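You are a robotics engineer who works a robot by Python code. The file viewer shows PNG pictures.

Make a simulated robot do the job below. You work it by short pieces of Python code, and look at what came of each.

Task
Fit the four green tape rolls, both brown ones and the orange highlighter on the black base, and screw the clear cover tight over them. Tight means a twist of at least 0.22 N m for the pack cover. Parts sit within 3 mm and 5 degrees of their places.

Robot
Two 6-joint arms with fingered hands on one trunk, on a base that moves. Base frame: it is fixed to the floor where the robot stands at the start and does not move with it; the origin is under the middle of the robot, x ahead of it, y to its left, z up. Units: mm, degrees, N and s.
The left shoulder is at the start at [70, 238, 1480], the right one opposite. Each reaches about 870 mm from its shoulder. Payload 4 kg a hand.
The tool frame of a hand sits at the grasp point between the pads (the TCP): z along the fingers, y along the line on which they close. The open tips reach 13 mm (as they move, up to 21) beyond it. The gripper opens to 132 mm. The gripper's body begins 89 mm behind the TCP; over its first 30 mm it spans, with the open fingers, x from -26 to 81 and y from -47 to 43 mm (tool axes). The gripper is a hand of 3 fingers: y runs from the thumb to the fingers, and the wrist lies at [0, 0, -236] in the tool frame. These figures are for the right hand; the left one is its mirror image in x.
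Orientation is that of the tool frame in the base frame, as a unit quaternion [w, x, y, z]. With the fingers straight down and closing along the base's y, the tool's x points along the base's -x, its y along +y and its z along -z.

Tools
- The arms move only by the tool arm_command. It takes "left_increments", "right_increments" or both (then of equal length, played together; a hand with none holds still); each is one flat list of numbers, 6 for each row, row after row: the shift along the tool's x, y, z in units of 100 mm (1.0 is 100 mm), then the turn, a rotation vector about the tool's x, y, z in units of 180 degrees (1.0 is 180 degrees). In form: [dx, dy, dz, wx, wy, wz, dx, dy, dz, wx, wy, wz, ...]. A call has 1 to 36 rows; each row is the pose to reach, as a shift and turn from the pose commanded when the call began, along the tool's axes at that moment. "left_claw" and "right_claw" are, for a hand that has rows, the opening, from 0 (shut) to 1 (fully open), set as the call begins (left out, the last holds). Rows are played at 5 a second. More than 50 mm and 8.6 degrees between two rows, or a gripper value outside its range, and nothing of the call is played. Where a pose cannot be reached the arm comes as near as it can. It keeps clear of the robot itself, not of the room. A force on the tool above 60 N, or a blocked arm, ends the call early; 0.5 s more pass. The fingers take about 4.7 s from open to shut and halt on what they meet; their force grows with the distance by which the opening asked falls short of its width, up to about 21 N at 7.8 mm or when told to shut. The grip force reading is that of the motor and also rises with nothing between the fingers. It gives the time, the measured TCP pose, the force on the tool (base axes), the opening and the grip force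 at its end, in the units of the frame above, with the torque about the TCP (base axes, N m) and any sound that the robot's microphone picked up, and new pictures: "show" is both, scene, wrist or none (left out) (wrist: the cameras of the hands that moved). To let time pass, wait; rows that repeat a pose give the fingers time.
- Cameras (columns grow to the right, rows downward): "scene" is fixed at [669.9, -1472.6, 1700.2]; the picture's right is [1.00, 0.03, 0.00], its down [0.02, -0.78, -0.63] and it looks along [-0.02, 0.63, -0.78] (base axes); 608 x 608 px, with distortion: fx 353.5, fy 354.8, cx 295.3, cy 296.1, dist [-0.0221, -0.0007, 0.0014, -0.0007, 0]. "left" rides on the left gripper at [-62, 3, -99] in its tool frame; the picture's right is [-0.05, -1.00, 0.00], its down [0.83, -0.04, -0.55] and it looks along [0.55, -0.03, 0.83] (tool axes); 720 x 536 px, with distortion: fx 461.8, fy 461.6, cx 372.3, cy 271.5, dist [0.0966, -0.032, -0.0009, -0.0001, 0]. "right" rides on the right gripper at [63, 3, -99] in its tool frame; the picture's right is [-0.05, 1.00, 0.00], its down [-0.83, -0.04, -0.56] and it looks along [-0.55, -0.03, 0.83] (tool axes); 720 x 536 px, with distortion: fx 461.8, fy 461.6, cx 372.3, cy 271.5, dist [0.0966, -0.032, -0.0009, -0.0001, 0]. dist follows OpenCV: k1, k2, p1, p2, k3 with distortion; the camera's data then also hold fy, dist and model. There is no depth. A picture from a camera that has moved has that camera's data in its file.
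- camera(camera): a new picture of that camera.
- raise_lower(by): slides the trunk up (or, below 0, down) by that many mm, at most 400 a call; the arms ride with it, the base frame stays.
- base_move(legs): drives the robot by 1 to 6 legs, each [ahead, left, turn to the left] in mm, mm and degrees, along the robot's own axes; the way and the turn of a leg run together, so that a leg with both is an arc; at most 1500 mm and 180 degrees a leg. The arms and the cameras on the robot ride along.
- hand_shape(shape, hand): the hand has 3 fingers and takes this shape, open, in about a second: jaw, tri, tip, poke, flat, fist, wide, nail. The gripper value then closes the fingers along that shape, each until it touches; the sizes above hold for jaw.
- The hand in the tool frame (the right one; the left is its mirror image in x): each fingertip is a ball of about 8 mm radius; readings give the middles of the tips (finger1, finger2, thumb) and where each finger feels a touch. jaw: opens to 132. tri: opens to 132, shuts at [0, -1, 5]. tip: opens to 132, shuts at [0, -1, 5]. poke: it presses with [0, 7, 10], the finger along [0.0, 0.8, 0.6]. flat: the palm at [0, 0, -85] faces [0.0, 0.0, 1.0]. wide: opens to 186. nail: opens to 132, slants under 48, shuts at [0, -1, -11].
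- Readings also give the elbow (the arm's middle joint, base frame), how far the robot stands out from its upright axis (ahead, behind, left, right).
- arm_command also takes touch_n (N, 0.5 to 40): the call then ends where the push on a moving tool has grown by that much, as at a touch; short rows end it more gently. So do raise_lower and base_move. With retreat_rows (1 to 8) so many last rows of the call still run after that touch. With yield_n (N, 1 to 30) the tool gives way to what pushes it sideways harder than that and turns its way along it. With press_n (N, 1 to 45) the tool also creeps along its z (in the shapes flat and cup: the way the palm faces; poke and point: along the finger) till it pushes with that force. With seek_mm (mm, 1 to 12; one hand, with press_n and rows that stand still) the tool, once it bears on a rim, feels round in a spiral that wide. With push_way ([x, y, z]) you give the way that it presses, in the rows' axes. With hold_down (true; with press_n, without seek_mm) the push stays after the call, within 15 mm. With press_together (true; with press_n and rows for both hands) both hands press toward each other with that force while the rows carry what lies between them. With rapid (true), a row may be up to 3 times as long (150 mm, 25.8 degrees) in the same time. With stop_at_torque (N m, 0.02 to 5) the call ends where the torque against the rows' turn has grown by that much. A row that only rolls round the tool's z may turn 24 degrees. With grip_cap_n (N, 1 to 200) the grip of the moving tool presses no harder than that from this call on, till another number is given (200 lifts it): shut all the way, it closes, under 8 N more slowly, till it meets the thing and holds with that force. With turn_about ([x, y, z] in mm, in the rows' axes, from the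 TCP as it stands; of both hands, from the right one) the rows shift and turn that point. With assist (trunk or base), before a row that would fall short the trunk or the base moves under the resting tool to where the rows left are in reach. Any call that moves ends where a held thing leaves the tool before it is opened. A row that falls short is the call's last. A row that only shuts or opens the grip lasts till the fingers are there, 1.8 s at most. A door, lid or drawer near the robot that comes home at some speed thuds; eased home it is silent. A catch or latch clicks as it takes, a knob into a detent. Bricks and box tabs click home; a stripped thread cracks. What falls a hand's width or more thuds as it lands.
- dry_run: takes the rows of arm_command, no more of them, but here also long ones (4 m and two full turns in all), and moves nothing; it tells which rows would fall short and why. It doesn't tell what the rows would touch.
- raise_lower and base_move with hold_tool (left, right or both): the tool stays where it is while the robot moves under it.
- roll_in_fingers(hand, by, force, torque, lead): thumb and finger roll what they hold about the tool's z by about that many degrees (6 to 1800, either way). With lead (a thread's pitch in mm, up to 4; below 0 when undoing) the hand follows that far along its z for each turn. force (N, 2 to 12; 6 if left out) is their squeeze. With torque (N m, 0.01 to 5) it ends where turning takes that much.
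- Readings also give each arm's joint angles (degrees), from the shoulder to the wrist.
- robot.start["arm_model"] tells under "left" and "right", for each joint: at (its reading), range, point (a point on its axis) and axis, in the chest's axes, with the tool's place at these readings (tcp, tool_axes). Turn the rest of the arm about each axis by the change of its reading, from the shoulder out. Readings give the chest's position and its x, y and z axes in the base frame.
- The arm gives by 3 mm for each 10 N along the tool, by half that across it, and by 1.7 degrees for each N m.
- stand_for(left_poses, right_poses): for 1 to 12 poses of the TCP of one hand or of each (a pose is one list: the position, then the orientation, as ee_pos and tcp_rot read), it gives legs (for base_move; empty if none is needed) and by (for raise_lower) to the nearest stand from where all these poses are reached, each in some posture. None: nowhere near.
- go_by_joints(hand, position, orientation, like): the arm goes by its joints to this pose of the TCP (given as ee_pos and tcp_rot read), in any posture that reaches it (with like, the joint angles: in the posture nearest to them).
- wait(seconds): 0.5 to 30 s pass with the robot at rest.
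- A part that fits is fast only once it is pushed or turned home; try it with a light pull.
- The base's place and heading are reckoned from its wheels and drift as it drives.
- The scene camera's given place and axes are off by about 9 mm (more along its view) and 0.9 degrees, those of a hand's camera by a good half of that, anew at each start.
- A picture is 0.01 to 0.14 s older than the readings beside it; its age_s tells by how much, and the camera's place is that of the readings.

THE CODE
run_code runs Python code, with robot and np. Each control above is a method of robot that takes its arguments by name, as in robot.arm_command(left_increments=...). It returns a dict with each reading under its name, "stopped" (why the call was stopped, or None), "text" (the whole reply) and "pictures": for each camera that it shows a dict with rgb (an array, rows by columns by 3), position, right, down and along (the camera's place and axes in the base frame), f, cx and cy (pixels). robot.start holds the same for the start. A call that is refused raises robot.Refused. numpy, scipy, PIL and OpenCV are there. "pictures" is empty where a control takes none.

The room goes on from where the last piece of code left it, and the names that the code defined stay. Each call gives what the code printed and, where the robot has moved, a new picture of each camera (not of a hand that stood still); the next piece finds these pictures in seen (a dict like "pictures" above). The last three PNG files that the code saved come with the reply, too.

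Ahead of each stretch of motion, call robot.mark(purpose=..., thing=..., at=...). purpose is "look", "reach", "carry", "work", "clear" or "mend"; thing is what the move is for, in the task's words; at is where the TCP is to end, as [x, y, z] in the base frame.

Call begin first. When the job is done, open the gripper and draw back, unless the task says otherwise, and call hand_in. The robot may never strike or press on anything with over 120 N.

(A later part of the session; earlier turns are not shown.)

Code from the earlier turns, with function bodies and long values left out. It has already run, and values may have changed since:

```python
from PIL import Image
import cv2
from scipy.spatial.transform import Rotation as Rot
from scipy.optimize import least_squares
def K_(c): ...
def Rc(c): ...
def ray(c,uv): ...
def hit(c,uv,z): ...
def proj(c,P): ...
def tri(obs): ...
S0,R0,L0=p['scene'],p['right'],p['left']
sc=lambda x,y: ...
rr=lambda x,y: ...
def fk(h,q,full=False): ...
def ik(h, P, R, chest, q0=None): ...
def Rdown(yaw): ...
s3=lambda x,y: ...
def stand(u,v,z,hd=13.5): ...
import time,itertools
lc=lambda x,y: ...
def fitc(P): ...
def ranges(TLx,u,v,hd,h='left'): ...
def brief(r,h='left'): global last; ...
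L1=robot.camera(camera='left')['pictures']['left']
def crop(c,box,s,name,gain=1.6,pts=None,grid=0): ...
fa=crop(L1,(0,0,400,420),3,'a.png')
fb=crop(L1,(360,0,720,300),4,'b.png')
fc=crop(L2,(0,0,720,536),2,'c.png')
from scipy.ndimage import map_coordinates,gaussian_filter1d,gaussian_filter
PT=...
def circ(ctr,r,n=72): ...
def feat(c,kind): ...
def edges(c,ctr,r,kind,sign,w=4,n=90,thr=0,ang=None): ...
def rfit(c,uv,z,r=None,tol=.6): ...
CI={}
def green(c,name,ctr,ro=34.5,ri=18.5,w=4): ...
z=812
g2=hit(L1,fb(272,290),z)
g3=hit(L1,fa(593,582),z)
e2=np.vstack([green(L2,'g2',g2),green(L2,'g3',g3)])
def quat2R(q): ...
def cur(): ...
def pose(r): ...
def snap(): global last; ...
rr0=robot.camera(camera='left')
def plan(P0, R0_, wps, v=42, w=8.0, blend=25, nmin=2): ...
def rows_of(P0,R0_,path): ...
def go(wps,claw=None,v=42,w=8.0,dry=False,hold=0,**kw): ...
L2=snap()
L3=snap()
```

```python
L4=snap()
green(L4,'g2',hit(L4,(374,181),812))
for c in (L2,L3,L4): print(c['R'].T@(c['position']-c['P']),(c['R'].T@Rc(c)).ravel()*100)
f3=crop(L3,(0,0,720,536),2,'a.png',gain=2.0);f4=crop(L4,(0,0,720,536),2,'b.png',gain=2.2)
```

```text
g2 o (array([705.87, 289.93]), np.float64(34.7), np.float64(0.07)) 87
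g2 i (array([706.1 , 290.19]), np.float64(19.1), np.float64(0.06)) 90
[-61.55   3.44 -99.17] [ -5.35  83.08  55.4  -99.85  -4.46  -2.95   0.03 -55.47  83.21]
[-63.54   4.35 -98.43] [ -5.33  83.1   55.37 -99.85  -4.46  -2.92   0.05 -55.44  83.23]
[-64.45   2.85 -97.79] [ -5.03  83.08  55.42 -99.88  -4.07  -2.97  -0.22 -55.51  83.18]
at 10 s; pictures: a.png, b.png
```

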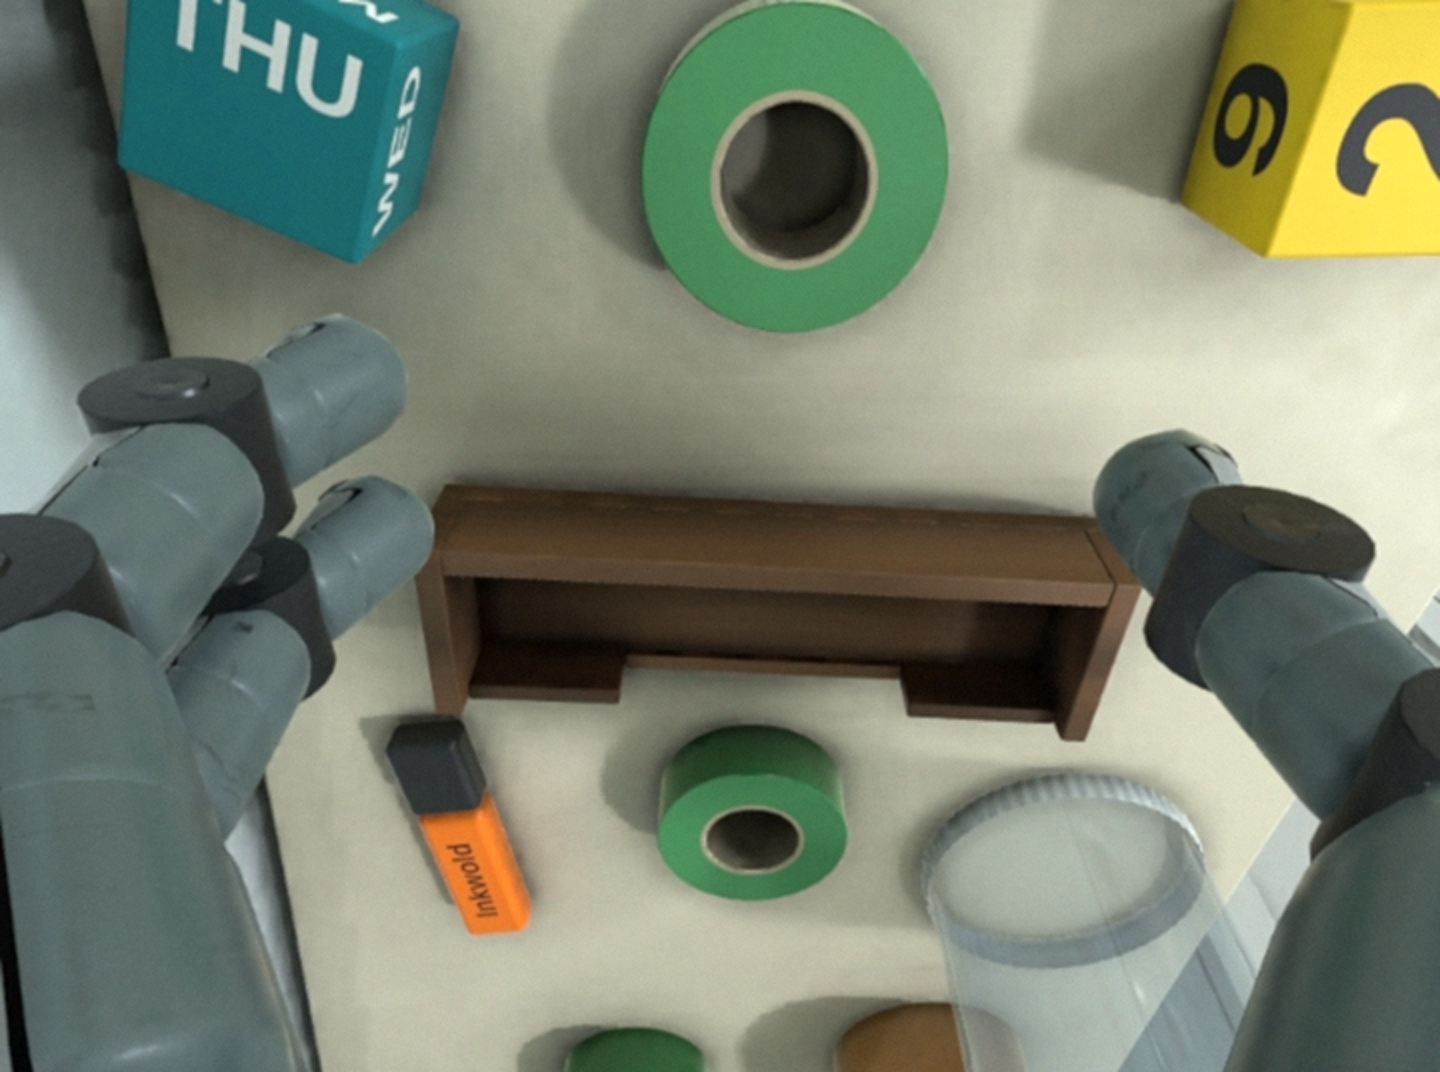

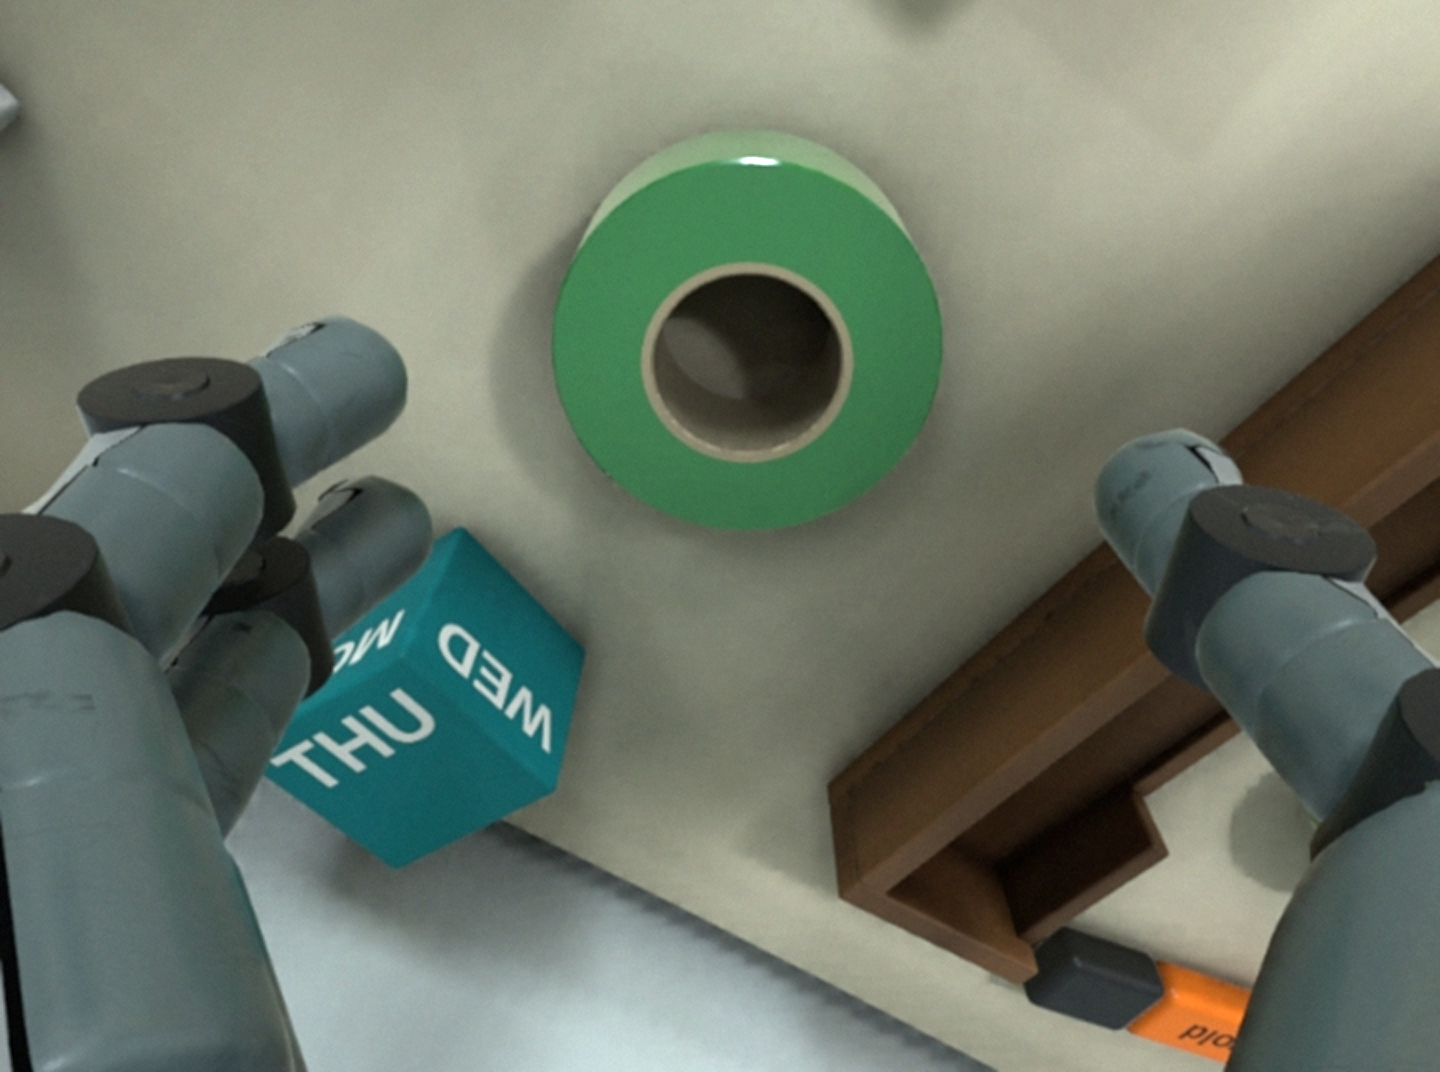

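```python
TTC=np.array([-62.3,3.2,-99.2])
RTC=Rot.from_matrix([c['R'].T@Rc(c) for c in (L2,L3)]+[quat2R(robot.start['left_tcp_rot']).T@Rc(L0)]).mean().as_matrix()
def toolpose(c):
    R=Rot.from_matrix(Rc(c)).as_matrix()@RTC.T;return np.array(c['position'])-R@TTC,R
def snap():
    c=robot.camera(camera='left')['pictures']['left']
    c['P'],c['R']=toolpose(c);c['tips']=np.array(last['left_fingertips']);return c
for c in (L1,L2,L3,L4): c['P'],c['R']=toolpose(c);print(c['P'])
PT['y4'].append((L3,f3(1268,256)));PT['yb1'].append((L3,f3(1181,199)))
PT['t5']+= [(L3,f3(443,575)),(L4,f4(886,893))]
PT['t3'].append((L3,f3(1085,740)))
PT['t2'].append((L4,f4(1038,972)))
PT['t6']=[(L1,fa(689,343)),(L2,fc(360,338)),(L3,f3(618,702)),(L4,f4(1169,854))]
PT['t7']=[(L1,fa(868,625)),(L2,fc(531,567)),(L3,f3(908,716))]
PT['t8']=[(L1,fa(1087,690)),(L2,fc(720,617)),(L3,f3(1104,607))]
PT['c1']=[(L3,f3(356,265)),(L4,f4(555,792))];PT['c2']=[(L3,f3(117,164)),(L4,f4(396,870))];PT['c3']=[(L3,f3(459,18)),(L4,f4(461,526))];PT['c4']=[(L3,f3(418,205)),(L4,f4(586,652))]
HE=np.zeros(6)
def adj(c,he,d=np.zeros(6)):
    R=Rc(c);o=dict(c)
    R2=cv2.Rodrigues(np.radians(d[3:]))[0]@R@cv2.Rodrigues(np.radians(he[3:]))[0]
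    o['position']=np.array(c['position'])+R@he[:3]+d[:3];o['right'],o['down'],o['along']=R2.T;return o
key=lambda c:tuple(np.round(c['position'],1))
LOOSE={key(L1)}
def BA(PT,CI,samez,show=True):
    cams={}
    for v in list(PT.values())+list(CI.values()):
        for c,_ in v: cams[key(c)]=c
    ck=list(cams);pk=list(PT);gk=sorted({k[0] for k in CI});rk=sorted({k[1] for k in CI})
    x0=[HE,np.zeros(6*len(ck))]+[tri(PT[k])[0] for k in pk]
    for g in gk:
        c,e=[v for k,v in CI.items() if k[0]==g][0][-1];z=Z0.get(g,812);x0.append(np.r_[fitc(hit(c,e,z))[0],z])
    x0.append([R00[k] for k in rk]);x0=np.concatenate(x0)
    def un(x):
        i=6;D={k:x[i+6*j:i+6*j+6] for j,k in enumerate(ck)};i+=6*len(ck)
        Pp={k:x[i+3*j:i+3*j+3] for j,k in enumerate(pk+gk)};i+=3*len(pk+gk)
        return x[:6],D,Pp,dict(zip(rk,x[i:]))
    def f(x):
        he,D,Pp,rad=un(x);C={k:adj(cams[k],he,D[k]) for k in ck};o=[he/[3,3,4,.4,.4,.4]]
        for k in ck: o.append(D[k]/(np.array([5,5,5,.5,.5,.5]) if k in LOOSE else np.array([.3,.3,.3,.06,.06,.06])))
        for k in pk:
            for c,uv in PT[k]: o.append((proj(C[key(c)],Pp[k])-uv)/.6)
        for (g,t),v in CI.items():
            for c,e in v:
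                cc=C[key(c)];s=np.linalg.norm(cc['position']-Pp[g])/460
                o.append((np.linalg.norm(hit(cc,e[::3],Pp[g][2])-Pp[g],axis=1)-rad[t])/s/.6)
        for grp in samez: o.append([(Pp[a][2]-Pp[grp[0]][2])/.2 for a in grp[1:]])
        return np.concatenate(o)
    s=least_squares(f,x0,loss='soft_l1',f_scale=2,max_nfev=15);he,D,Pp,rad=un(s.x)
    sd=np.sqrt(np.diag(np.linalg.inv(s.jac.T@s.jac)))
    if show:
        print('HE',he,'sd',sd[:6],'rms',np.sqrt(np.mean(s.fun**2)));print('tool',RTC@he[:3],RTC@he[3:])
        for k in ck: print(np.array(k),D[k])
        for k in Pp: print(k,Pp[k],un(sd)[2][k])
        print(rad)
    return he,D,Pp,rad
Z0={};R00={'o':34.5,'i':19}
SZ=[['g2','g3'],['y1','y2','y3','y4','c1','c2'],['yb1','yb2','c3','c4'],['t1','t2','t3','t4'],['t6','t7'],['t5','t8']]
HE,DD,PP,RAD=BA(PT,CI,SZ)
```

```text
[ 726.37  329.54 1106.79]
[722.6  329.2  988.43]
[710.89 303.21 936.57]
[704.13 286.76 869.38]
HE [-2.15  0.31  0.49 -0.26  0.16 -0.42] sd [0.8  2.04 3.05 0.09 0.26 0.37] rms 2.0925870965934528
tool [0.64 2.12 0.24] [-0.09  0.26 -0.44]
[ 788.3  321.  1205.9] [-1.29 -1.38 -1.01 -0.01 -0.25  0.08]
[ 784.3  320.8 1087.7] [ 1.93 -0.25  0.21 -0.05 -0.16 -0.02]
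[ 733.2  245.  1035.8] [ 0.32  0.41 -1.85  0.02  0.    0.07]
[667.1 236.6 968.6] [ 0.11  0.53  0.55  0.07 -0.13 -0.03]
y1 [575.51 248.99 840.99] [1.29 1.21 3.88]
y2 [590.75 208.68 840.01] [1.46 1.28 3.96]
y3 [628.7  222.47 836.63] [2.01 1.5  5.02]
y4 [612.31 263.73 835.16] [1.3  0.93 4.14]
yb1 [615.46 263.77 797.23] [0.94 0.93 3.94]
yb2 [630.06 223.58 796.04] [1.2  1.04 4.08]
t1 [749.28 463.5  831.76] [1.35 1.3  4.01]
t2 [742.48 462.43 829.69] [1.32 1.13 3.84]
t3 [563.46 403.61 831.48] [1.52 1.44 4.01]
t4 [580.34 348.83 827.57] [2.64 1.19 5.41]
t5 [757.3  413.16 829.74] [1.02 0.94 3.81]
fA [680.46 159.17 805.97] [1.85 2.3  5.48]
rib [522.07 470.69 925.66] [2.44 2.05 3.92]
ribb [521.03 471.3  910.41] [2.55 2.09 4.01]
t6 [698.83 448.41 822.35] [1.2  1.03 3.83]
t7 [612.12 420.96 822.32] [1.2  1.14 3.83]
t8 [585.8  357.96 829.67] [1.   1.1  3.82]
c1 [786.9  331.61 842.27] [0.91 1.   3.89]
c2 [830.72 329.7  841.46] [1.13 1.24 3.88]
c3 [785.72 289.   797.08] [0.85 0.88 3.94]
c4 [787.76 331.89 797.15] [0.86 0.98 3.94]
g2 [707.54 288.95 817.61] [0.54 0.51 3.81]
g3 [633.93 499.44 817.61] [1.6  1.34 3.82]
{'i': np.float64(18.48321351550582), 'o': np.float64(33.64627142706692)}
at 10 s; pictures: none, as the robot has not moved
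```

```python
import scipy.optimize as so
def least_squares(f,x0,**k):
    if k.get('loss')=='soft_l1':
        s=so.least_squares(f,x0,x_scale='jac',max_nfev=25)
        return so.least_squares(f,s.x,x_scale='jac',loss='soft_l1',f_scale=k.get('f_scale',1),max_nfev=25)
    return so.least_squares(f,x0,**k)
HE,DD,PP,RAD=BA(PT,CI,SZ)
```

```text
HE [-1.43 -0.27 -0.31 -0.18  0.19 -0.04] sd [0.71 2.03 3.03 0.08 0.23 0.33] rms 0.529103041540512
tool [-0.32  1.45 -0.11] [ 0.14  0.17 -0.14]
[ 788.3  321.  1205.9] [-2.05  0.1  -0.34 -0.09 -0.01  0.08]
[ 784.3  320.8 1087.7] [ 0.28 -0.11  0.29  0.01 -0.01 -0.02]
[ 733.2  245.  1035.8] [-0.3   0.54 -1.38 -0.01  0.03  0.06]
[667.1 236.6 968.6] [ 0.03 -0.34  0.33  0.   -0.03 -0.03]
y1 [570.92 247.49 838.12] [1.01 1.06 3.75]
y2 [586.45 206.79 838.12] [1.11 1.06 3.76]
y3 [626.66 221.69 838.12] [0.92 0.83 3.76]
y4 [611.34 262.82 838.11] [0.76 0.76 3.75]
yb1 [612.09 262.62 794.79] [0.81 0.78 3.85]
yb2 [626.57 221.7  794.79] [0.96 0.86 3.86]
t1 [748.43 463.32 829.34] [1.13 0.96 3.76]
t2 [741.84 461.3  829.36] [1.11 0.94 3.76]
t3 [560.53 404.33 829.33] [1.12 1.17 3.77]
t4 [579.07 348.39 829.35] [0.92 0.97 3.77]
t5 [756.41 411.81 829.52] [0.81 0.77 3.75]
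fA [675.65 154.04 799.68] [1.77 2.23 5.4 ]
rib [519.98 471.92 924.95] [2.3  1.83 3.9 ]
ribb [518.68 472.59 909.43] [2.42 1.88 3.99]
t6 [698.04 447.27 822.42] [1.   0.84 3.76]
t7 [611.   420.45 822.44] [1.03 0.95 3.77]
t8 [583.96 357.65 829.52] [0.84 0.93 3.75]
c1 [787.4  331.77 838.18] [0.65 0.81 3.75]
c2 [831.43 329.09 838.07] [0.86 1.06 3.75]
c3 [784.78 287.62 794.77] [0.68 0.76 3.85]
c4 [786.99 330.92 794.82] [0.68 0.85 3.86]
g2 [705.75 287.66 817.3 ] [0.37 0.37 3.74]
g3 [633.25 498.98 817.37] [1.39 1.09 3.75]
{'i': np.float64(18.53473185424002), 'o': np.float64(33.736839888571495)}
at 10 s; pictures: none, as the robot has not moved
```

```python
def A(c): return adj(c,HE)
def tipoutline(c,tips,r=8):
    cc=A(c);o=[]
    for t in tips:
        P=c['P']+c['R']@np.array(t);d=P-cc['position'];D=np.linalg.norm(d);d/=D
        a=np.cross(d,[1,0,0.]);a/=np.linalg.norm(a);b=np.cross(d,a);th=np.linspace(0,2*np.pi,60)
        o.append(proj(cc,P+(r/np.sqrt(1-(r/D)**2))*(np.outer(np.cos(th),a)+np.outer(np.sin(th),b))))
    return np.vstack(o)
o=tipoutline(L4,L4['tips'])
crop(L4,(100,140,260,320),6,'a.png',gain=2.2,pts=o);crop(L4,(520,190,660,330),6,'b.png',gain=2.2,pts=o)
crop(L3,(310,345,440,465),9,'c.png',gain=2,pts=np.vstack([proj(A(L3),circ(PP['g3']-[0,0,h],RAD['o'])) for h in (0,24)]))
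```

```text
at 10 s; pictures: a.png, b.png, c.png
```

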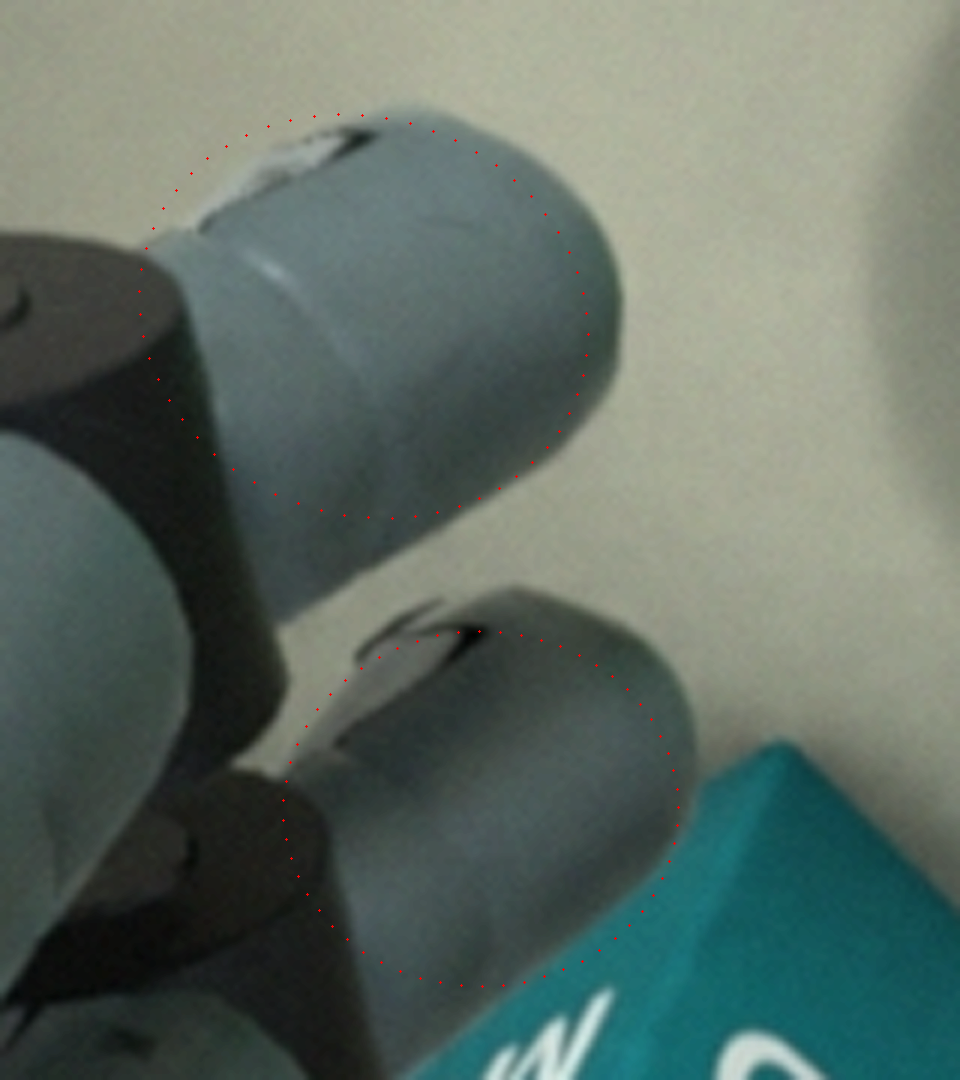

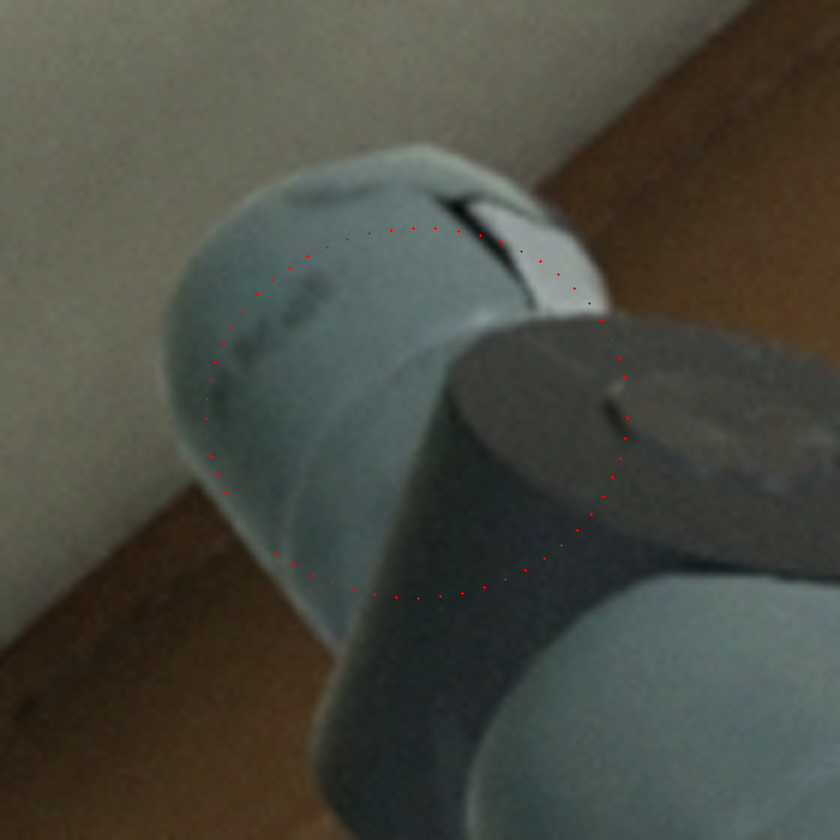

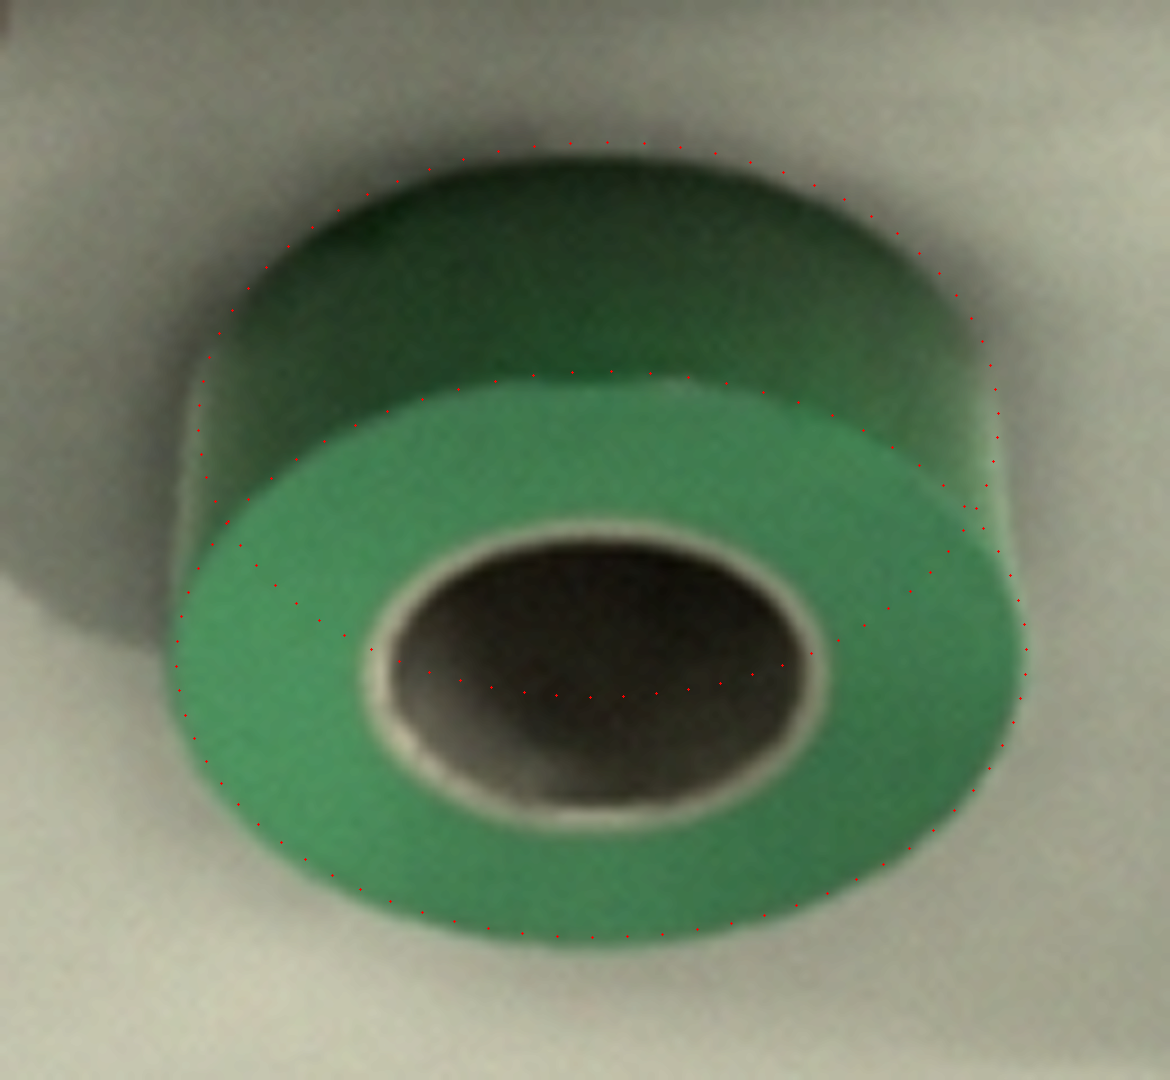

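```python
go([((705.7,287.7,814.5),Rdown(-130))],v=25)
L5=snap();print(L5['P'])
green(A(L5),'tmp',PP['g2'],ro=33.8)
def grip(val,n=3,**kw):
    r=robot.arm_command(left_increments=[0.]*(6*n),left_claw=val,**kw);brief(r)
    print([l for l in r['text'].split('\n') if 'touch' in l or 'sound' in l or 'hear' in l]);return r
r=grip(0,n=1,grip_cap_n=12)
print(r['text'])
```

```text
t 11.1 stop None pos [705.3, 288.1, 817.0] rot [0.001, 0.906, 0.423, 0.001] F [-1.1, -0.2, 0.7] T [0.0, 0.03, 0.02] w 91.1 gf 0.0 
  tips [[-12.0, 53.0, 6.6], [11.5, 52.4, 5.9], [-0.5, -55.1, 4.2]] q [6.8, 18.2, 0.0, 87.0, 18.0, -93.7, -29.7] chest [194.6, 31.1, 1360.0] [193.6, 28.5, -11.2]
  >> ["left joints allow a turn about the tool's z of: [140.0, -200.0]"]
[706.9  288.28 815.98]
tmp o (array([706.65, 287.99]), np.float64(33.7), np.float64(0.09)) 86
tmp i (array([706.86, 288.29]), np.float64(18.5), np.float64(0.04)) 90
t 13.2 stop None pos [705.6, 288.4, 816.7] rot [0.002, 0.906, 0.423, 0.002] F [-0.2, 0.9, -0.7] T [-0.01, 0.0, -0.03] w 60.5 gf 12.3 
  tips [[-11.8, 36.9, 5.4], [11.6, 36.1, 5.1], [-0.7, -40.1, 4.3]] q [6.8, 18.2, 0.0, 87.0, 18.0, -93.6, -29.7] chest [194.7, 31.2, 1360.0] [193.6, 28.5, -11.2]
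['left_touch: [[-10.3, 31.0, 5.5], [10.2, 30.7, 4.9], [-0.1, -34.7, 4.2]]']
clock: 13.2
left_ee_pos: [705.6, 288.4, 816.7]
left_tcp_rot: [0.002, 0.906, 0.423, 0.002]
left_ft_force: [-0.2, 0.9, -0.7]
left_mean force: [-0.05, 0.11, 0.02]
left_ft_torque: [-0.01, 0.0, -0.03]
left_grip_width: 60.5
left_finger_force: 12.3
left_shape: jaw
left_fingertips: [[-11.8, 36.9, 5.4], [11.6, 36.1, 5.1], [-0.7, -40.1, 4.3]]
left_touch: [[-10.3, 31.0, 5.5], [10.2, 30.7, 4.9], [-0.1, -34.7, 4.2]]
left_joint angles: [6.8, 18.2, 0.0, 87.0, 18.0, -93.6, -29.7]
left_elbow: [390.1, 333.4, 1059.4]
right_ee_pos: [730.0, -201.7, 986.9]
right_tcp_rot: [-0.001, 0.097, 0.995, 0.0]
right_ft_force: [-0.9, 0.3, 0.1]
right_mean force: [0.13, 0.06, -0.05]
right_ft_torque: [-0.01, -0.01, -0.01]
right_grip_width: 131.7
right_finger_force: 0.0
right_shape: jaw
right_fingertips: [[12.5, 74.0, 5.7], [-12.1, 74.1, 5.0], [0.3, -75.2, 4.5]]
right_joint angles: [34.8, -15.9, 0.0, 78.6, -14.3, -113.8, -86.6]
right_elbow: [427.9, -165.8, 1123.7]
left joints allow a turn about the tool's z of: [140.0, -200.0]
trunk travel left (down, up): [-805.0, 135.0]
robot x, y, heading: [193.6, 28.5, -11.2]
stands out: [613.0, 271.0, 404.0, 304.0]
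chest position: [194.7, 31.2, 1360.0]
chest axes: [[0.9812, -0.193, -0.0027], [0.193, 0.9812, -0.0009], [0.0028, 0.0003, 1.0]]
at 13 s; pictures: scene, left
```

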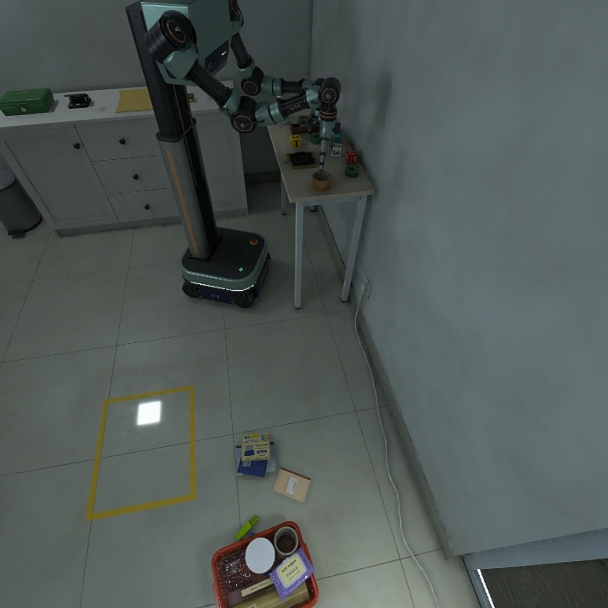

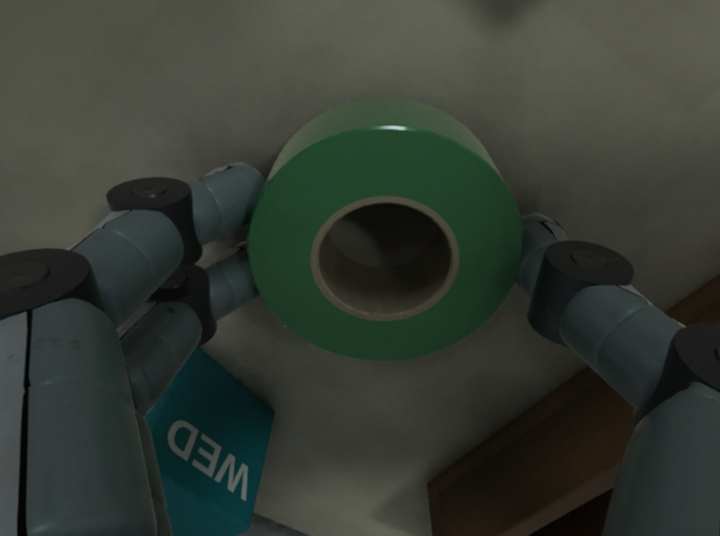

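```python
CI.pop(('tmp','o'));CI.pop(('tmp','i'))
green(L5,'g2',hit(L5,proj(A(L5),PP['g2']),817),ro=33.8)
def gfit(c,ctr,ro=33.74,ri=18.53,w=4,tilt=False,pr=True):
    # pose of a green top face from one picture, with known radii
    cc=A(c);ctr=np.array(ctr,float);E=[]
    for it in range(2):
        E=[]
        for r,sg in [(ro,-1),(ri,1)]:
            e=edges(cc,ctr,r,'g',sg,w=w if it==0 else 2,thr=2.5,n=120)
            E.append(rfit(cc,e,ctr[2],None,.4)[1] if len(e)>8 else np.zeros((0,2)))
        def f(x):
            n=np.array([x[3],x[4],1.]) if len(x)>3 else np.array([0,0,1.]);o=[]
            for e,r in zip(E,(ro,ri)):
                if len(e)<3: continue
                d=ray(cc,e);P=cc['position']+d*(((x[:3]-cc['position'])@n)/(d@n))[:,None];o.append(np.linalg.norm(P-x[:3],axis=1)-r)
            return np.concatenate(o)
        s=so.least_squares(f,ctr);ctr=s.x
    s2=so.least_squares(f,np.r_[ctr,0,0],x_scale='jac')
    if pr: print('green',ctr,'tool',c['R'].T@(ctr-c['P']),'n',[len(e) for e in E],'rms',round(s.fun.std(),2),'| free',s2.x[:3],np.degrees(s2.x[3:]),round(s2.fun.std(),2))
    return ctr
L6=snap();gfit(L6,PP['g2'])
c1=adj(L1,HE,DD[key(L1)])
ringpts=[fb(*a) for a in [(1430,235),(1340,230),(1240,262),(1150,325),(1080,400),(1035,480),(1018,560),(1032,630),(1080,683),(1160,705),(1260,690)]]
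for z in (805,810,815): print(z,fitc(hit(c1,ringpts,z)))
print(hit(c1,[fb(1213,68),fb(1236,778)],798).mean(0),hit(c1,[fb(933,324),fb(985,786)],801))
CMD=[(L6['P']+L5['P']+np.array(last['left_ee_pos']))/3,Rot.from_matrix([L6['R'],L5['R'],quat2R(last['left_tcp_rot'])]).mean().as_matrix()]
def go(wps,claw=None,v=42,w=8.0,dry=False,hold=0,**kw):
    P0,R0_=CMD
    path=plan(P0,R0_,wps,v,w);path+=[path[-1]]*hold
    rows=rows_of(P0,R0_,path)
    if dry:
        print(len(path),'rows:',robot.dry_run(left_increments=rows)['text']);return path
    if claw is not None: kw['left_claw']=claw
    r=robot.arm_command(left_increments=rows,**kw);brief(r)
    ex=[l for l in r['text'].split('\n') if not l.startswith(('left_','right_','clock','chest','trunk','robot x','stands','left joints'))]+[l for l in r['text'].split('\n') if ('touch' in l or 'mean' in l) and l.startswith('left_')]
    if ex: print('  >>',ex)
    c=snap();CMD[:]=path[-1]
    dP=c['P']-CMD[0];dW=Rot.from_matrix(c['R']@CMD[1].T).as_rotvec()
    print('  at',c['P'],'off',dP,np.degrees(dW))
    k=1. if (r['stopped'] or np.linalg.norm(dP)>4 or 'press_n' in kw) else .35
    CMD[:]=[CMD[0]+k*dP,Rot.from_rotvec(k*dW).as_matrix()@CMD[1]]
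    return c
YAW=Rdown(-130)
_=go([((705,288,880),YAW),((640,88,880),YAW),((640,88,822),YAW)],dry=True)
```

```text
g2 o (array([705.86, 288.64]), np.float64(33.7), np.float64(0.09)) 86
g2 i (array([706.07, 288.98]), np.float64(18.5), np.float64(0.04)) 90
green [705.56 289.7  817.91] tool [-0.34 -1.91 -2.19] n [112, 120] rms 0.15 | free [705.5  289.68 818.03] [-0.07  0.32] 0.15
805 (array([633.  ,  84.45]), np.float64(48.0), np.float64(0.49))
810 (array([634.92,  87.42]), np.float64(47.4), np.float64(0.49))
815 (array([636.84,  90.39]), np.float64(46.8), np.float64(0.48))
[636.98  90.4  798.  ] [[675.75 154.68 801.  ]
 [569.93 129.04 801.  ]]
10 rows: left hand would fall short: row 7, 8, 9, 10 (row 7: the arm would meet the robot's body; short by 20.0 mm and 0.0 degrees; no clear posture reaches the last pose from here; it does with the base -71.0 mm ahead and -71.0 to the left; it does with the tool turned by [-15.0, -1.0, 0.0] degrees about the base axes; with assist the robot looks for a place from which the rows are in reach)
left fingertips at the last pose, as now bent (base frame): [[661.0, 56.0, 817.0], [675.0, 74.0, 817.0], [609.0, 115.0, 818.0]]
at 13 s; pictures: scene
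```

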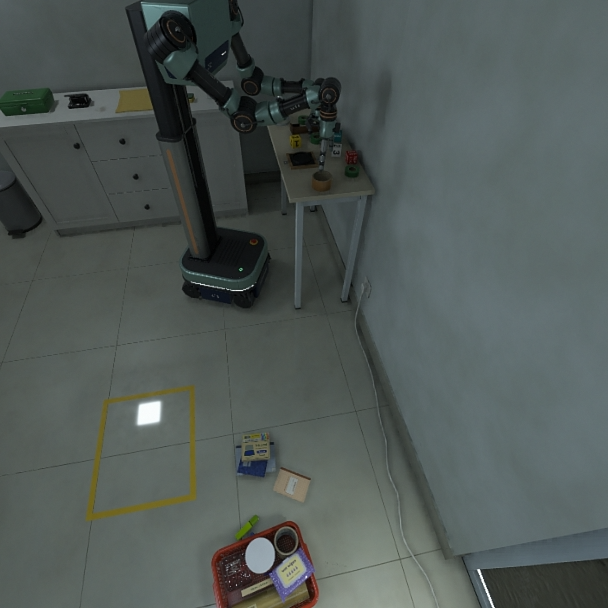

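```python
def dry1(wps):
    P0,R0_=CMD
    return robot.dry_run(left_increments=rows_of(P0,R0_,[(np.array(a,float),b) for a,b in wps]))['text']
CH=(194.7,31.2,1360,-11.13)
C=Rot.from_euler('z',CH[3],degrees=True).as_matrix()
for z in (760,820,880):
  for ax in (400,440,500,580):
    lo,hi=-40,260
    for _ in range(6):
        m=(lo+hi)/2;P=np.array(CH[:3])+C@[ax,m,0];P[2]=z
        t=dry1([(P,YAW)])
        if 'every row' in t: hi=m
        else: lo=m;tt=t
    P=np.array(CH[:3])+C@[ax,hi,0];P[2]=z
    print(z,ax,round(hi),ik('left',P,YAW,CH,[10,10,0,80,10,-90,-30])[0],tt[28:100])
print(C.T@(np.array([636,89,0])-CH[:3]))
```

```text
760 400 176 [ -1.81  -9.73   0.    88.3   -9.69 -86.66 -28.58] row 1 (row 1: the arm would meet the robot's body; short by 5.0 mm and 0
760 440 166 [  5.7   -9.94   0.    79.63  -9.86 -85.63 -27.09] row 1 (row 1: the arm would meet the robot's body; short by 6.0 mm and 0
760 500 157 [ 17.98  -9.39   0.    63.54  -8.95 -81.99 -24.66] row 1 (row 1: the arm would meet the robot's body; short by 4.0 mm and 0
760 580 101 [ 48.88 -12.19   0.    10.76  -9.05 -59.93 -15.14] row 1 (row 1: the arm is stretched; short by 3.0 mm and 0.0 degrees; the
820 400 185 [ -2.43 -10.02   0.    99.96 -10.04 -97.53 -30.6 ] row 1 (row 1: the arm would meet the robot's body; short by 6.0 mm and 0
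820 440 176 [  4.82 -10.26   0.    91.68 -10.23 -96.63 -29.16] row 1 (row 1: the arm would meet the robot's body; short by 7.0 mm and 0
820 500 166 [ 16.19  -9.61   0.    77.1   -9.18 -93.61 -26.72] row 1 (row 1: the arm would meet the robot's body; short by 7.0 mm and 0
820 580 91 [ 37.57 -14.65   0.    42.35 -11.62 -81.16 -17.97] row 1 (row 1: the arm would meet the robot's body; short by 6.0 mm and 0
880 400 194 [  -0.94   -9.92    0.    109.49  -10.4  -108.4   -32.32] row 1 (row 1: the arm would meet the robot's body; short by 6.0 mm and 0
880 440 185 [   6.09  -10.26    0.    101.26  -10.63 -107.32  -30.94] row 1 (row 1: the arm would meet the robot's body; short by 7.0 mm and 0
880 500 176 [  16.84   -9.56    0.     87.23   -9.37 -104.26  -28.38] row 1 (row 1: the arm would meet the robot's body; short by 7.0 mm and 0
880 580 115 [ 34.19 -13.89   0.    59.47 -11.42 -94.51 -21.83] row 1 (row 1: the arm would meet the robot's body; short by 6.0 mm and 0
[  421.84   141.9  -1360.  ]
at 13 s; pictures: scene
```

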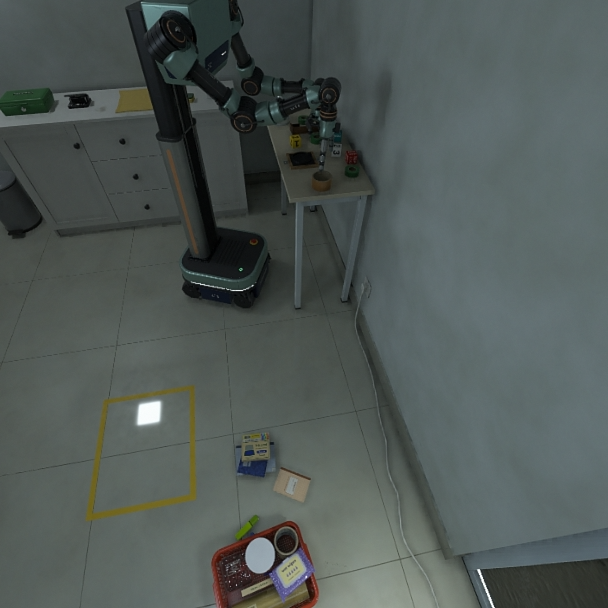

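```python
ZT=794
def fitr(P,r,x0):
    s=so.least_squares(lambda x:np.linalg.norm(np.array(P)[:,:2]-x,axis=1)-r,x0);return s.x
print('g4',fitr(hit(A(L3),[f3(570,1058),f3(600,1035),f3(636,1028),f3(675,1036),f3(702,1058)],ZT),33.7,[610,700]))
print('b2',fitr(hit(A(L3),[f3(838,1052),f3(870,1018),f3(930,1003),f3(990,1013)],ZT),44.5,[480,660]))
print('cover',fitc(hit(A(L3),[f3(921,880),f3(945,828),f3(1000,788),f3(1080,771),f3(1150,784),f3(1195,825)],ZT)))
print('hl',hit(c1,[fa(120,338),fa(197,406),fa(375,88),fa(450,165)],ZT+14))
print('rib',hit(c1,[fa(565,1170),fa(595,1195),fa(735,1130),fa(712,1104)],925))
def okq(h,P,R,st,q0=[10,10,0,80,10,-90,-30]):
    q,e,mg=ik(h,P,R,st,q0)
    return e<.5 and mg>1.5 and q[3]>20 and q[1]>np.interp(q[0],[22,34],[-8.5,-12.5])
def ranges(TLx,x,y,hd):
    o=[]
    for n,P in TLx:
        ok=[z for z in range(1250,1500,30) if okq('left',P,YAW,(x,y,z,hd))]
        o.append(f"{n}:{ok[0]}-{ok[-1]}" if ok else f"{n}:--")
    print((x,y,hd),' '.join(o))
TA=[('g3up',(633,499,885)),('g4',(605,688,815)),('g4up',(605,688,860)),('hl',(745,510,810)),('cov',(490,490,920)),('covup',(490,490,940)),('b2',(475,635,835)),('b2up',(475,635,880)),('base',(636,89,820)),('base870',(636,89,885)),('basehi',(636,89,950)),('covbase',(636,89,1045))]
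for s in [(194,31,-19),(194,31,-21),(194,0,-16),(190,-30,-12),(200,-80,-5),(200,-120,0),(160,0,-15),(150,-40,-10),(150,-100,-3)]: ranges(TA,*s)
```

```text
g4 [614.54 702.16]
b2 [486.13 642.08]
cover (array([502.1 , 496.89]), np.float64(54.0), np.float64(0.73))
hl [[713.87 600.85 808.  ]
 [694.36 590.56 808.  ]
 [762.64 507.97 808.  ]
 [744.35 497.27 808.  ]]
rib [[501.34 520.35 925.  ]
 [489.88 515.6  925.  ]
 [509.17 468.67 925.  ]
 [520.1  472.01 925.  ]]
(194, 31, -19) g3up:1430-1490 g4:1310-1400 g4up:1370-1430 hl:1250-1430 cov:-- covup:-- b2:1430-1490 b2up:1490-1490 base:1340-1490 base870:1400-1490 basehi:1460-1490 covbase:--
(194, 31, -21) g3up:1430-1490 g4:1340-1400 g4up:1370-1430 hl:1250-1430 cov:-- covup:-- b2:1430-1490 b2up:1490-1490 base:1280-1490 base870:1370-1490 basehi:1430-1490 covbase:--
(194, 0, -16) g3up:1400-1490 g4:1280-1340 g4up:1340-1400 hl:1250-1400 cov:-- covup:-- b2:1430-1490 b2up:1460-1490 base:1280-1490 base870:1340-1490 basehi:1430-1490 covbase:--
(190, -30, -12) g3up:1370-1490 g4:1250-1280 g4up:1250-1340 hl:1250-1370 cov:1490-1490 covup:-- b2:1400-1460 b2up:1430-1490 base:1280-1490 base870:1340-1490 basehi:1430-1490 covbase:--
(200, -80, -5) g3up:1280-1490 g4:-- g4up:-- hl:1250-1280 cov:1460-1490 covup:1490-1490 b2:1340-1430 b2up:1370-1460 base:1280-1490 base870:1340-1490 basehi:1430-1490 covbase:--
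(200, -120, 0) g3up:1250-1460 g4:-- g4up:-- hl:-- cov:1430-1490 covup:1460-1490 b2:1280-1370 b2up:1310-1400 base:1280-1490 base870:1340-1490 basehi:1400-1490 covbase:--
(160, 0, -15) g3up:1370-1490 g4:1250-1310 g4up:1280-1370 hl:1250-1340 cov:1490-1490 covup:-- b2:1400-1490 b2up:1430-1490 base:1280-1490 base870:1340-1490 basehi:1400-1490 covbase:--
(150, -40, -10) g3up:1250-1490 g4:-- g4up:1250-1250 hl:1250-1280 cov:1460-1490 covup:1490-1490 b2:1340-1430 b2up:1400-1490 base:1280-1490 base870:1340-1490 basehi:1400-1490 covbase:--
(150, -100, -3) g3up:1250-1430 g4:-- g4up:-- hl:-- cov:1400-1490 covup:1430-1490 b2:1250-1370 b2up:1310-1400 base:1280-1490 base870:1340-1490 basehi:1400-1490 covbase:1490-1490
at 13 s; pictures: none, as the robot has not moved
```

```python
def marg(P,st,R=None):
    q,e,mg=ik('left',P,YAW if R is None else R,st,[10,10,0,80,10,-90,-30])
    if e>.5: return -e-5
    return min(mg,(q[3]-15)/3,2*(q[1]-np.interp(q[0],[22,34],[-9,-13])))
TG=[(636,89,820),(636,89,885),(633,499,845),(665,495,862),(614,700,815),(630,660,850),(680,560,862)]
res=[];t0=time.time()
for x,y,hd,z in itertools.product([170,194,220,250],[-40,-20,0,20,40],[-10,-13,-16,-19,-22],[1330,1360,1390]):
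    st=(x,y,z,hd);m=marg(TG[1],st)
    if m<-3: continue
    o=[marg(P,st) for P in TG];res.append((min(o),st,np.array(o)))
res.sort(key=lambda r:-r[0])
for r in res[:15]: print(round(r[0],1),r[1],r[2])
print(time.time()-t0)
```

```text
1.8 (194, 40, 1390, -22) [ 8.69  6.48 17.41 23.59  1.75 12.54 18.72]
1.4 (170, 40, 1360, -19) [ 4.24  1.41 24.34 23.32  4.44 12.94 18.42]
-1.1 (170, 20, 1330, -16) [ 1.97 -1.13 24.52 23.36  4.1  12.6  18.24]
-1.4 (220, 20, 1390, -19) [ 4.04  0.45 16.84 23.89 -1.42 12.25 18.94]
-2.0 (194, 40, 1390, -19) [ 1.73 -2.   24.08 23.31  2.41 12.59 18.48]
-8.4 (220, 40, 1390, -22) [ 4.11  0.49 -8.4  -7.92  6.24 14.43 17.01]
-8.6 (194, 20, 1360, -19) [ 7.13  4.63 -8.56 23.5   2.74 12.62 18.86]
-8.6 (220, 0, 1360, -16) [ 2.53 -1.34 -8.64 23.3  -0.   12.24 19.01]
-9.0 (170, 40, 1360, -22) [11.86  5.13 -9.05 22.15  4.19 12.96 18.71]
-9.4 (220, 20, 1390, -22) [11.25  9.46 -9.42 -9.05 -6.57 12.08 19.08]
-10.0 (170, 20, 1360, -19) [ 10.83   5.29  23.3   22.29 -10.    10.41  16.96]
-10.0 (170, 20, 1360, -16) [  3.3    0.33  22.99  21.9  -10.    10.26  16.57]
-10.5 (170, 40, 1390, -19) [  5.41   2.76  22.62  21.68 -10.49  10.37  16.56]
-10.6 (170, 20, 1360, -22) [ 16.59   4.84  -9.91  18.26 -10.58  10.38  17.23]
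-10.8 (170, 0, 1330, -16) [  9.16   0.13  23.44  22.27 -10.77   9.92  16.71]
21.854519367218018
at 13 s; pictures: none, as the robot has not moved
```

```python
robot.mark(purpose='carry',thing='green tape roll',at=[637,88,828])
c=go([((704,286,872),YAW),((620,161,872),YAW)])
L7=c
r=robot.base_move(legs=[[0,0,-9.5]]);brief(r)
```

```text
t 15.1 stop None pos [619.2, 159.8, 873.9] rot [0.0, 0.906, 0.423, -0.001] F [0.2, 0.2, -0.5] T [0.0, 0.02, -0.01] w 60.1 gf 12.0 
  tips [[-12.4, 36.5, 5.7], [11.6, 36.1, 5.1], [-0.7, -40.1, 4.3]] q [-2.8, -6.8, 0.0, 111.2, -7.1, -108.1, -31.3] chest [195.3, 30.0, 1360.1] [193.6, 28.5, -11.2]
  >> ['left_touch: [[-10.1, 30.8, 5.1], [10.3, 30.7, 5.4], [0.0, -34.9, 3.6]]']
  at [619.75 160.4  873.56] off [-0.25 -0.6   1.56] [ 0.13  0.09 -0.01]
t 16.3 stop None pos [636.1, 88.9, 872.0] rot [0.001, 0.938, 0.348, -0.002] F [-0.2, -0.4, -0.9] T [-0.02, 0.02, 0.0] w 60.1 gf 12.0 
  tips [[-12.4, 36.5, 5.7], [11.6, 36.1, 5.1], [-0.7, -40.1, 4.3]] q [-2.8, -6.8, 0.0, 111.1, -7.0, -108.1, -31.3] chest [195.5, 30.5, 1360.1] [190.8, 28.0, -20.6]
at 16 s; pictures: scene, right, left
```

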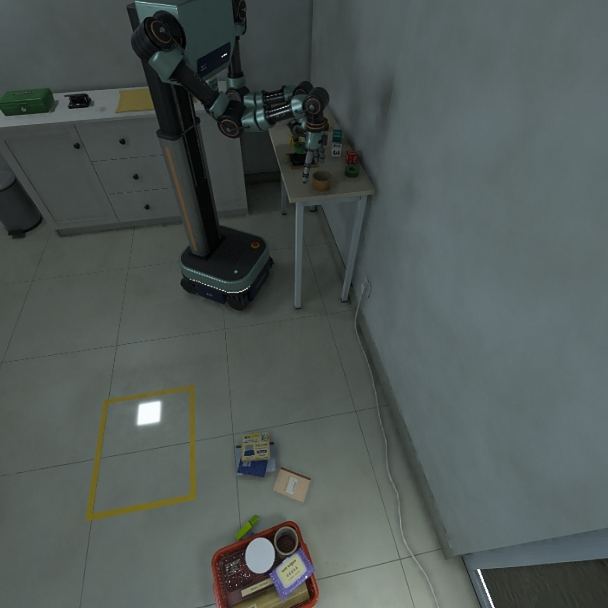

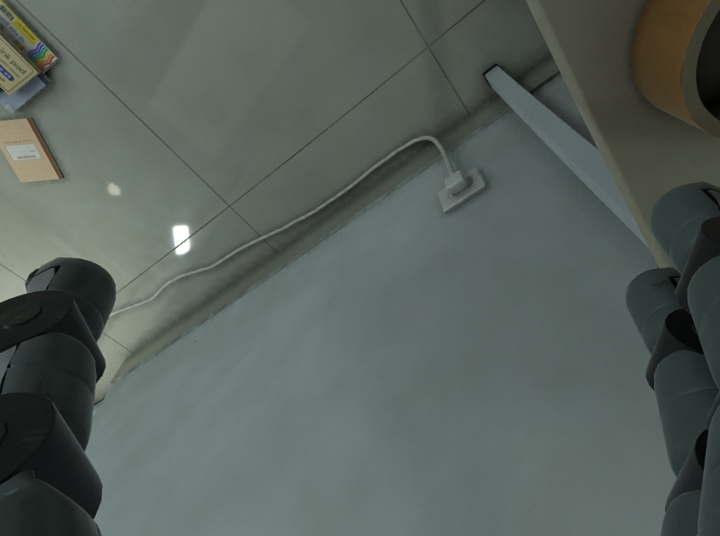

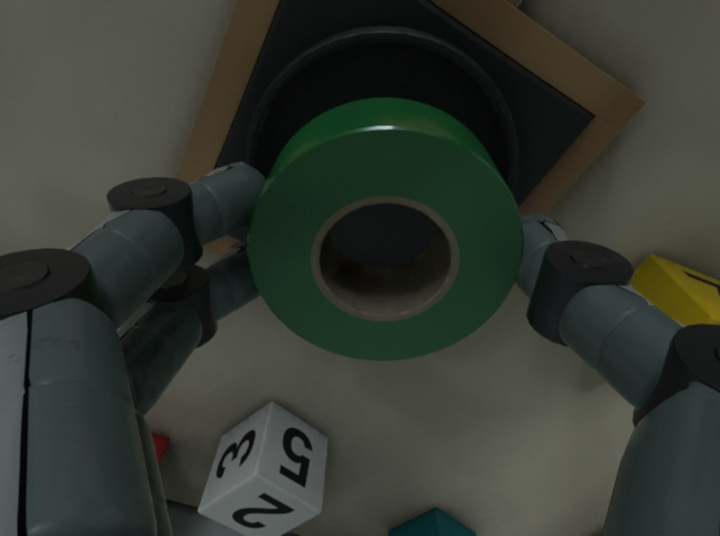

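```python
L8=snap();print(L8['P'],L8['R']);CMD[:]=[L8['P'],L8['R']]
def avg(n=6):
    cs=[snap() for _ in range(n)];c=cs[-1];print('same pose',np.ptp([k['position'] for k in cs],axis=0),'img diff',np.abs(cs[0]['rgb'].astype(float)-c['rgb']).mean())
    c['rgb']=np.mean([k['rgb'] for k in cs],axis=0).astype(np.float32);return c
L8=avg()
gfit(L8,L8['P']+L8['R']@[-.3,-1.9,-2.2])
f8=crop(L8,(170,0,660,270),3,'a.png',gain=3.5)
Image.fromarray(L7['rgb']).save('b.png')
```

```text
[635.01  89.06 872.53] [[ 0.76  0.65 -0.  ]
 [ 0.65 -0.76  0.  ]
 [ 0.   -0.   -1.  ]]
same pose [0. 0. 0.] img diff 1.0540431522940852
green [633.57  90.44 874.49] tool [-0.19 -2.   -1.96] n [90, 120] rms 0.19 | free [633.48  90.35 874.85] [0.51 0.49] 0.17
at 16 s; pictures: a.png, b.png
```

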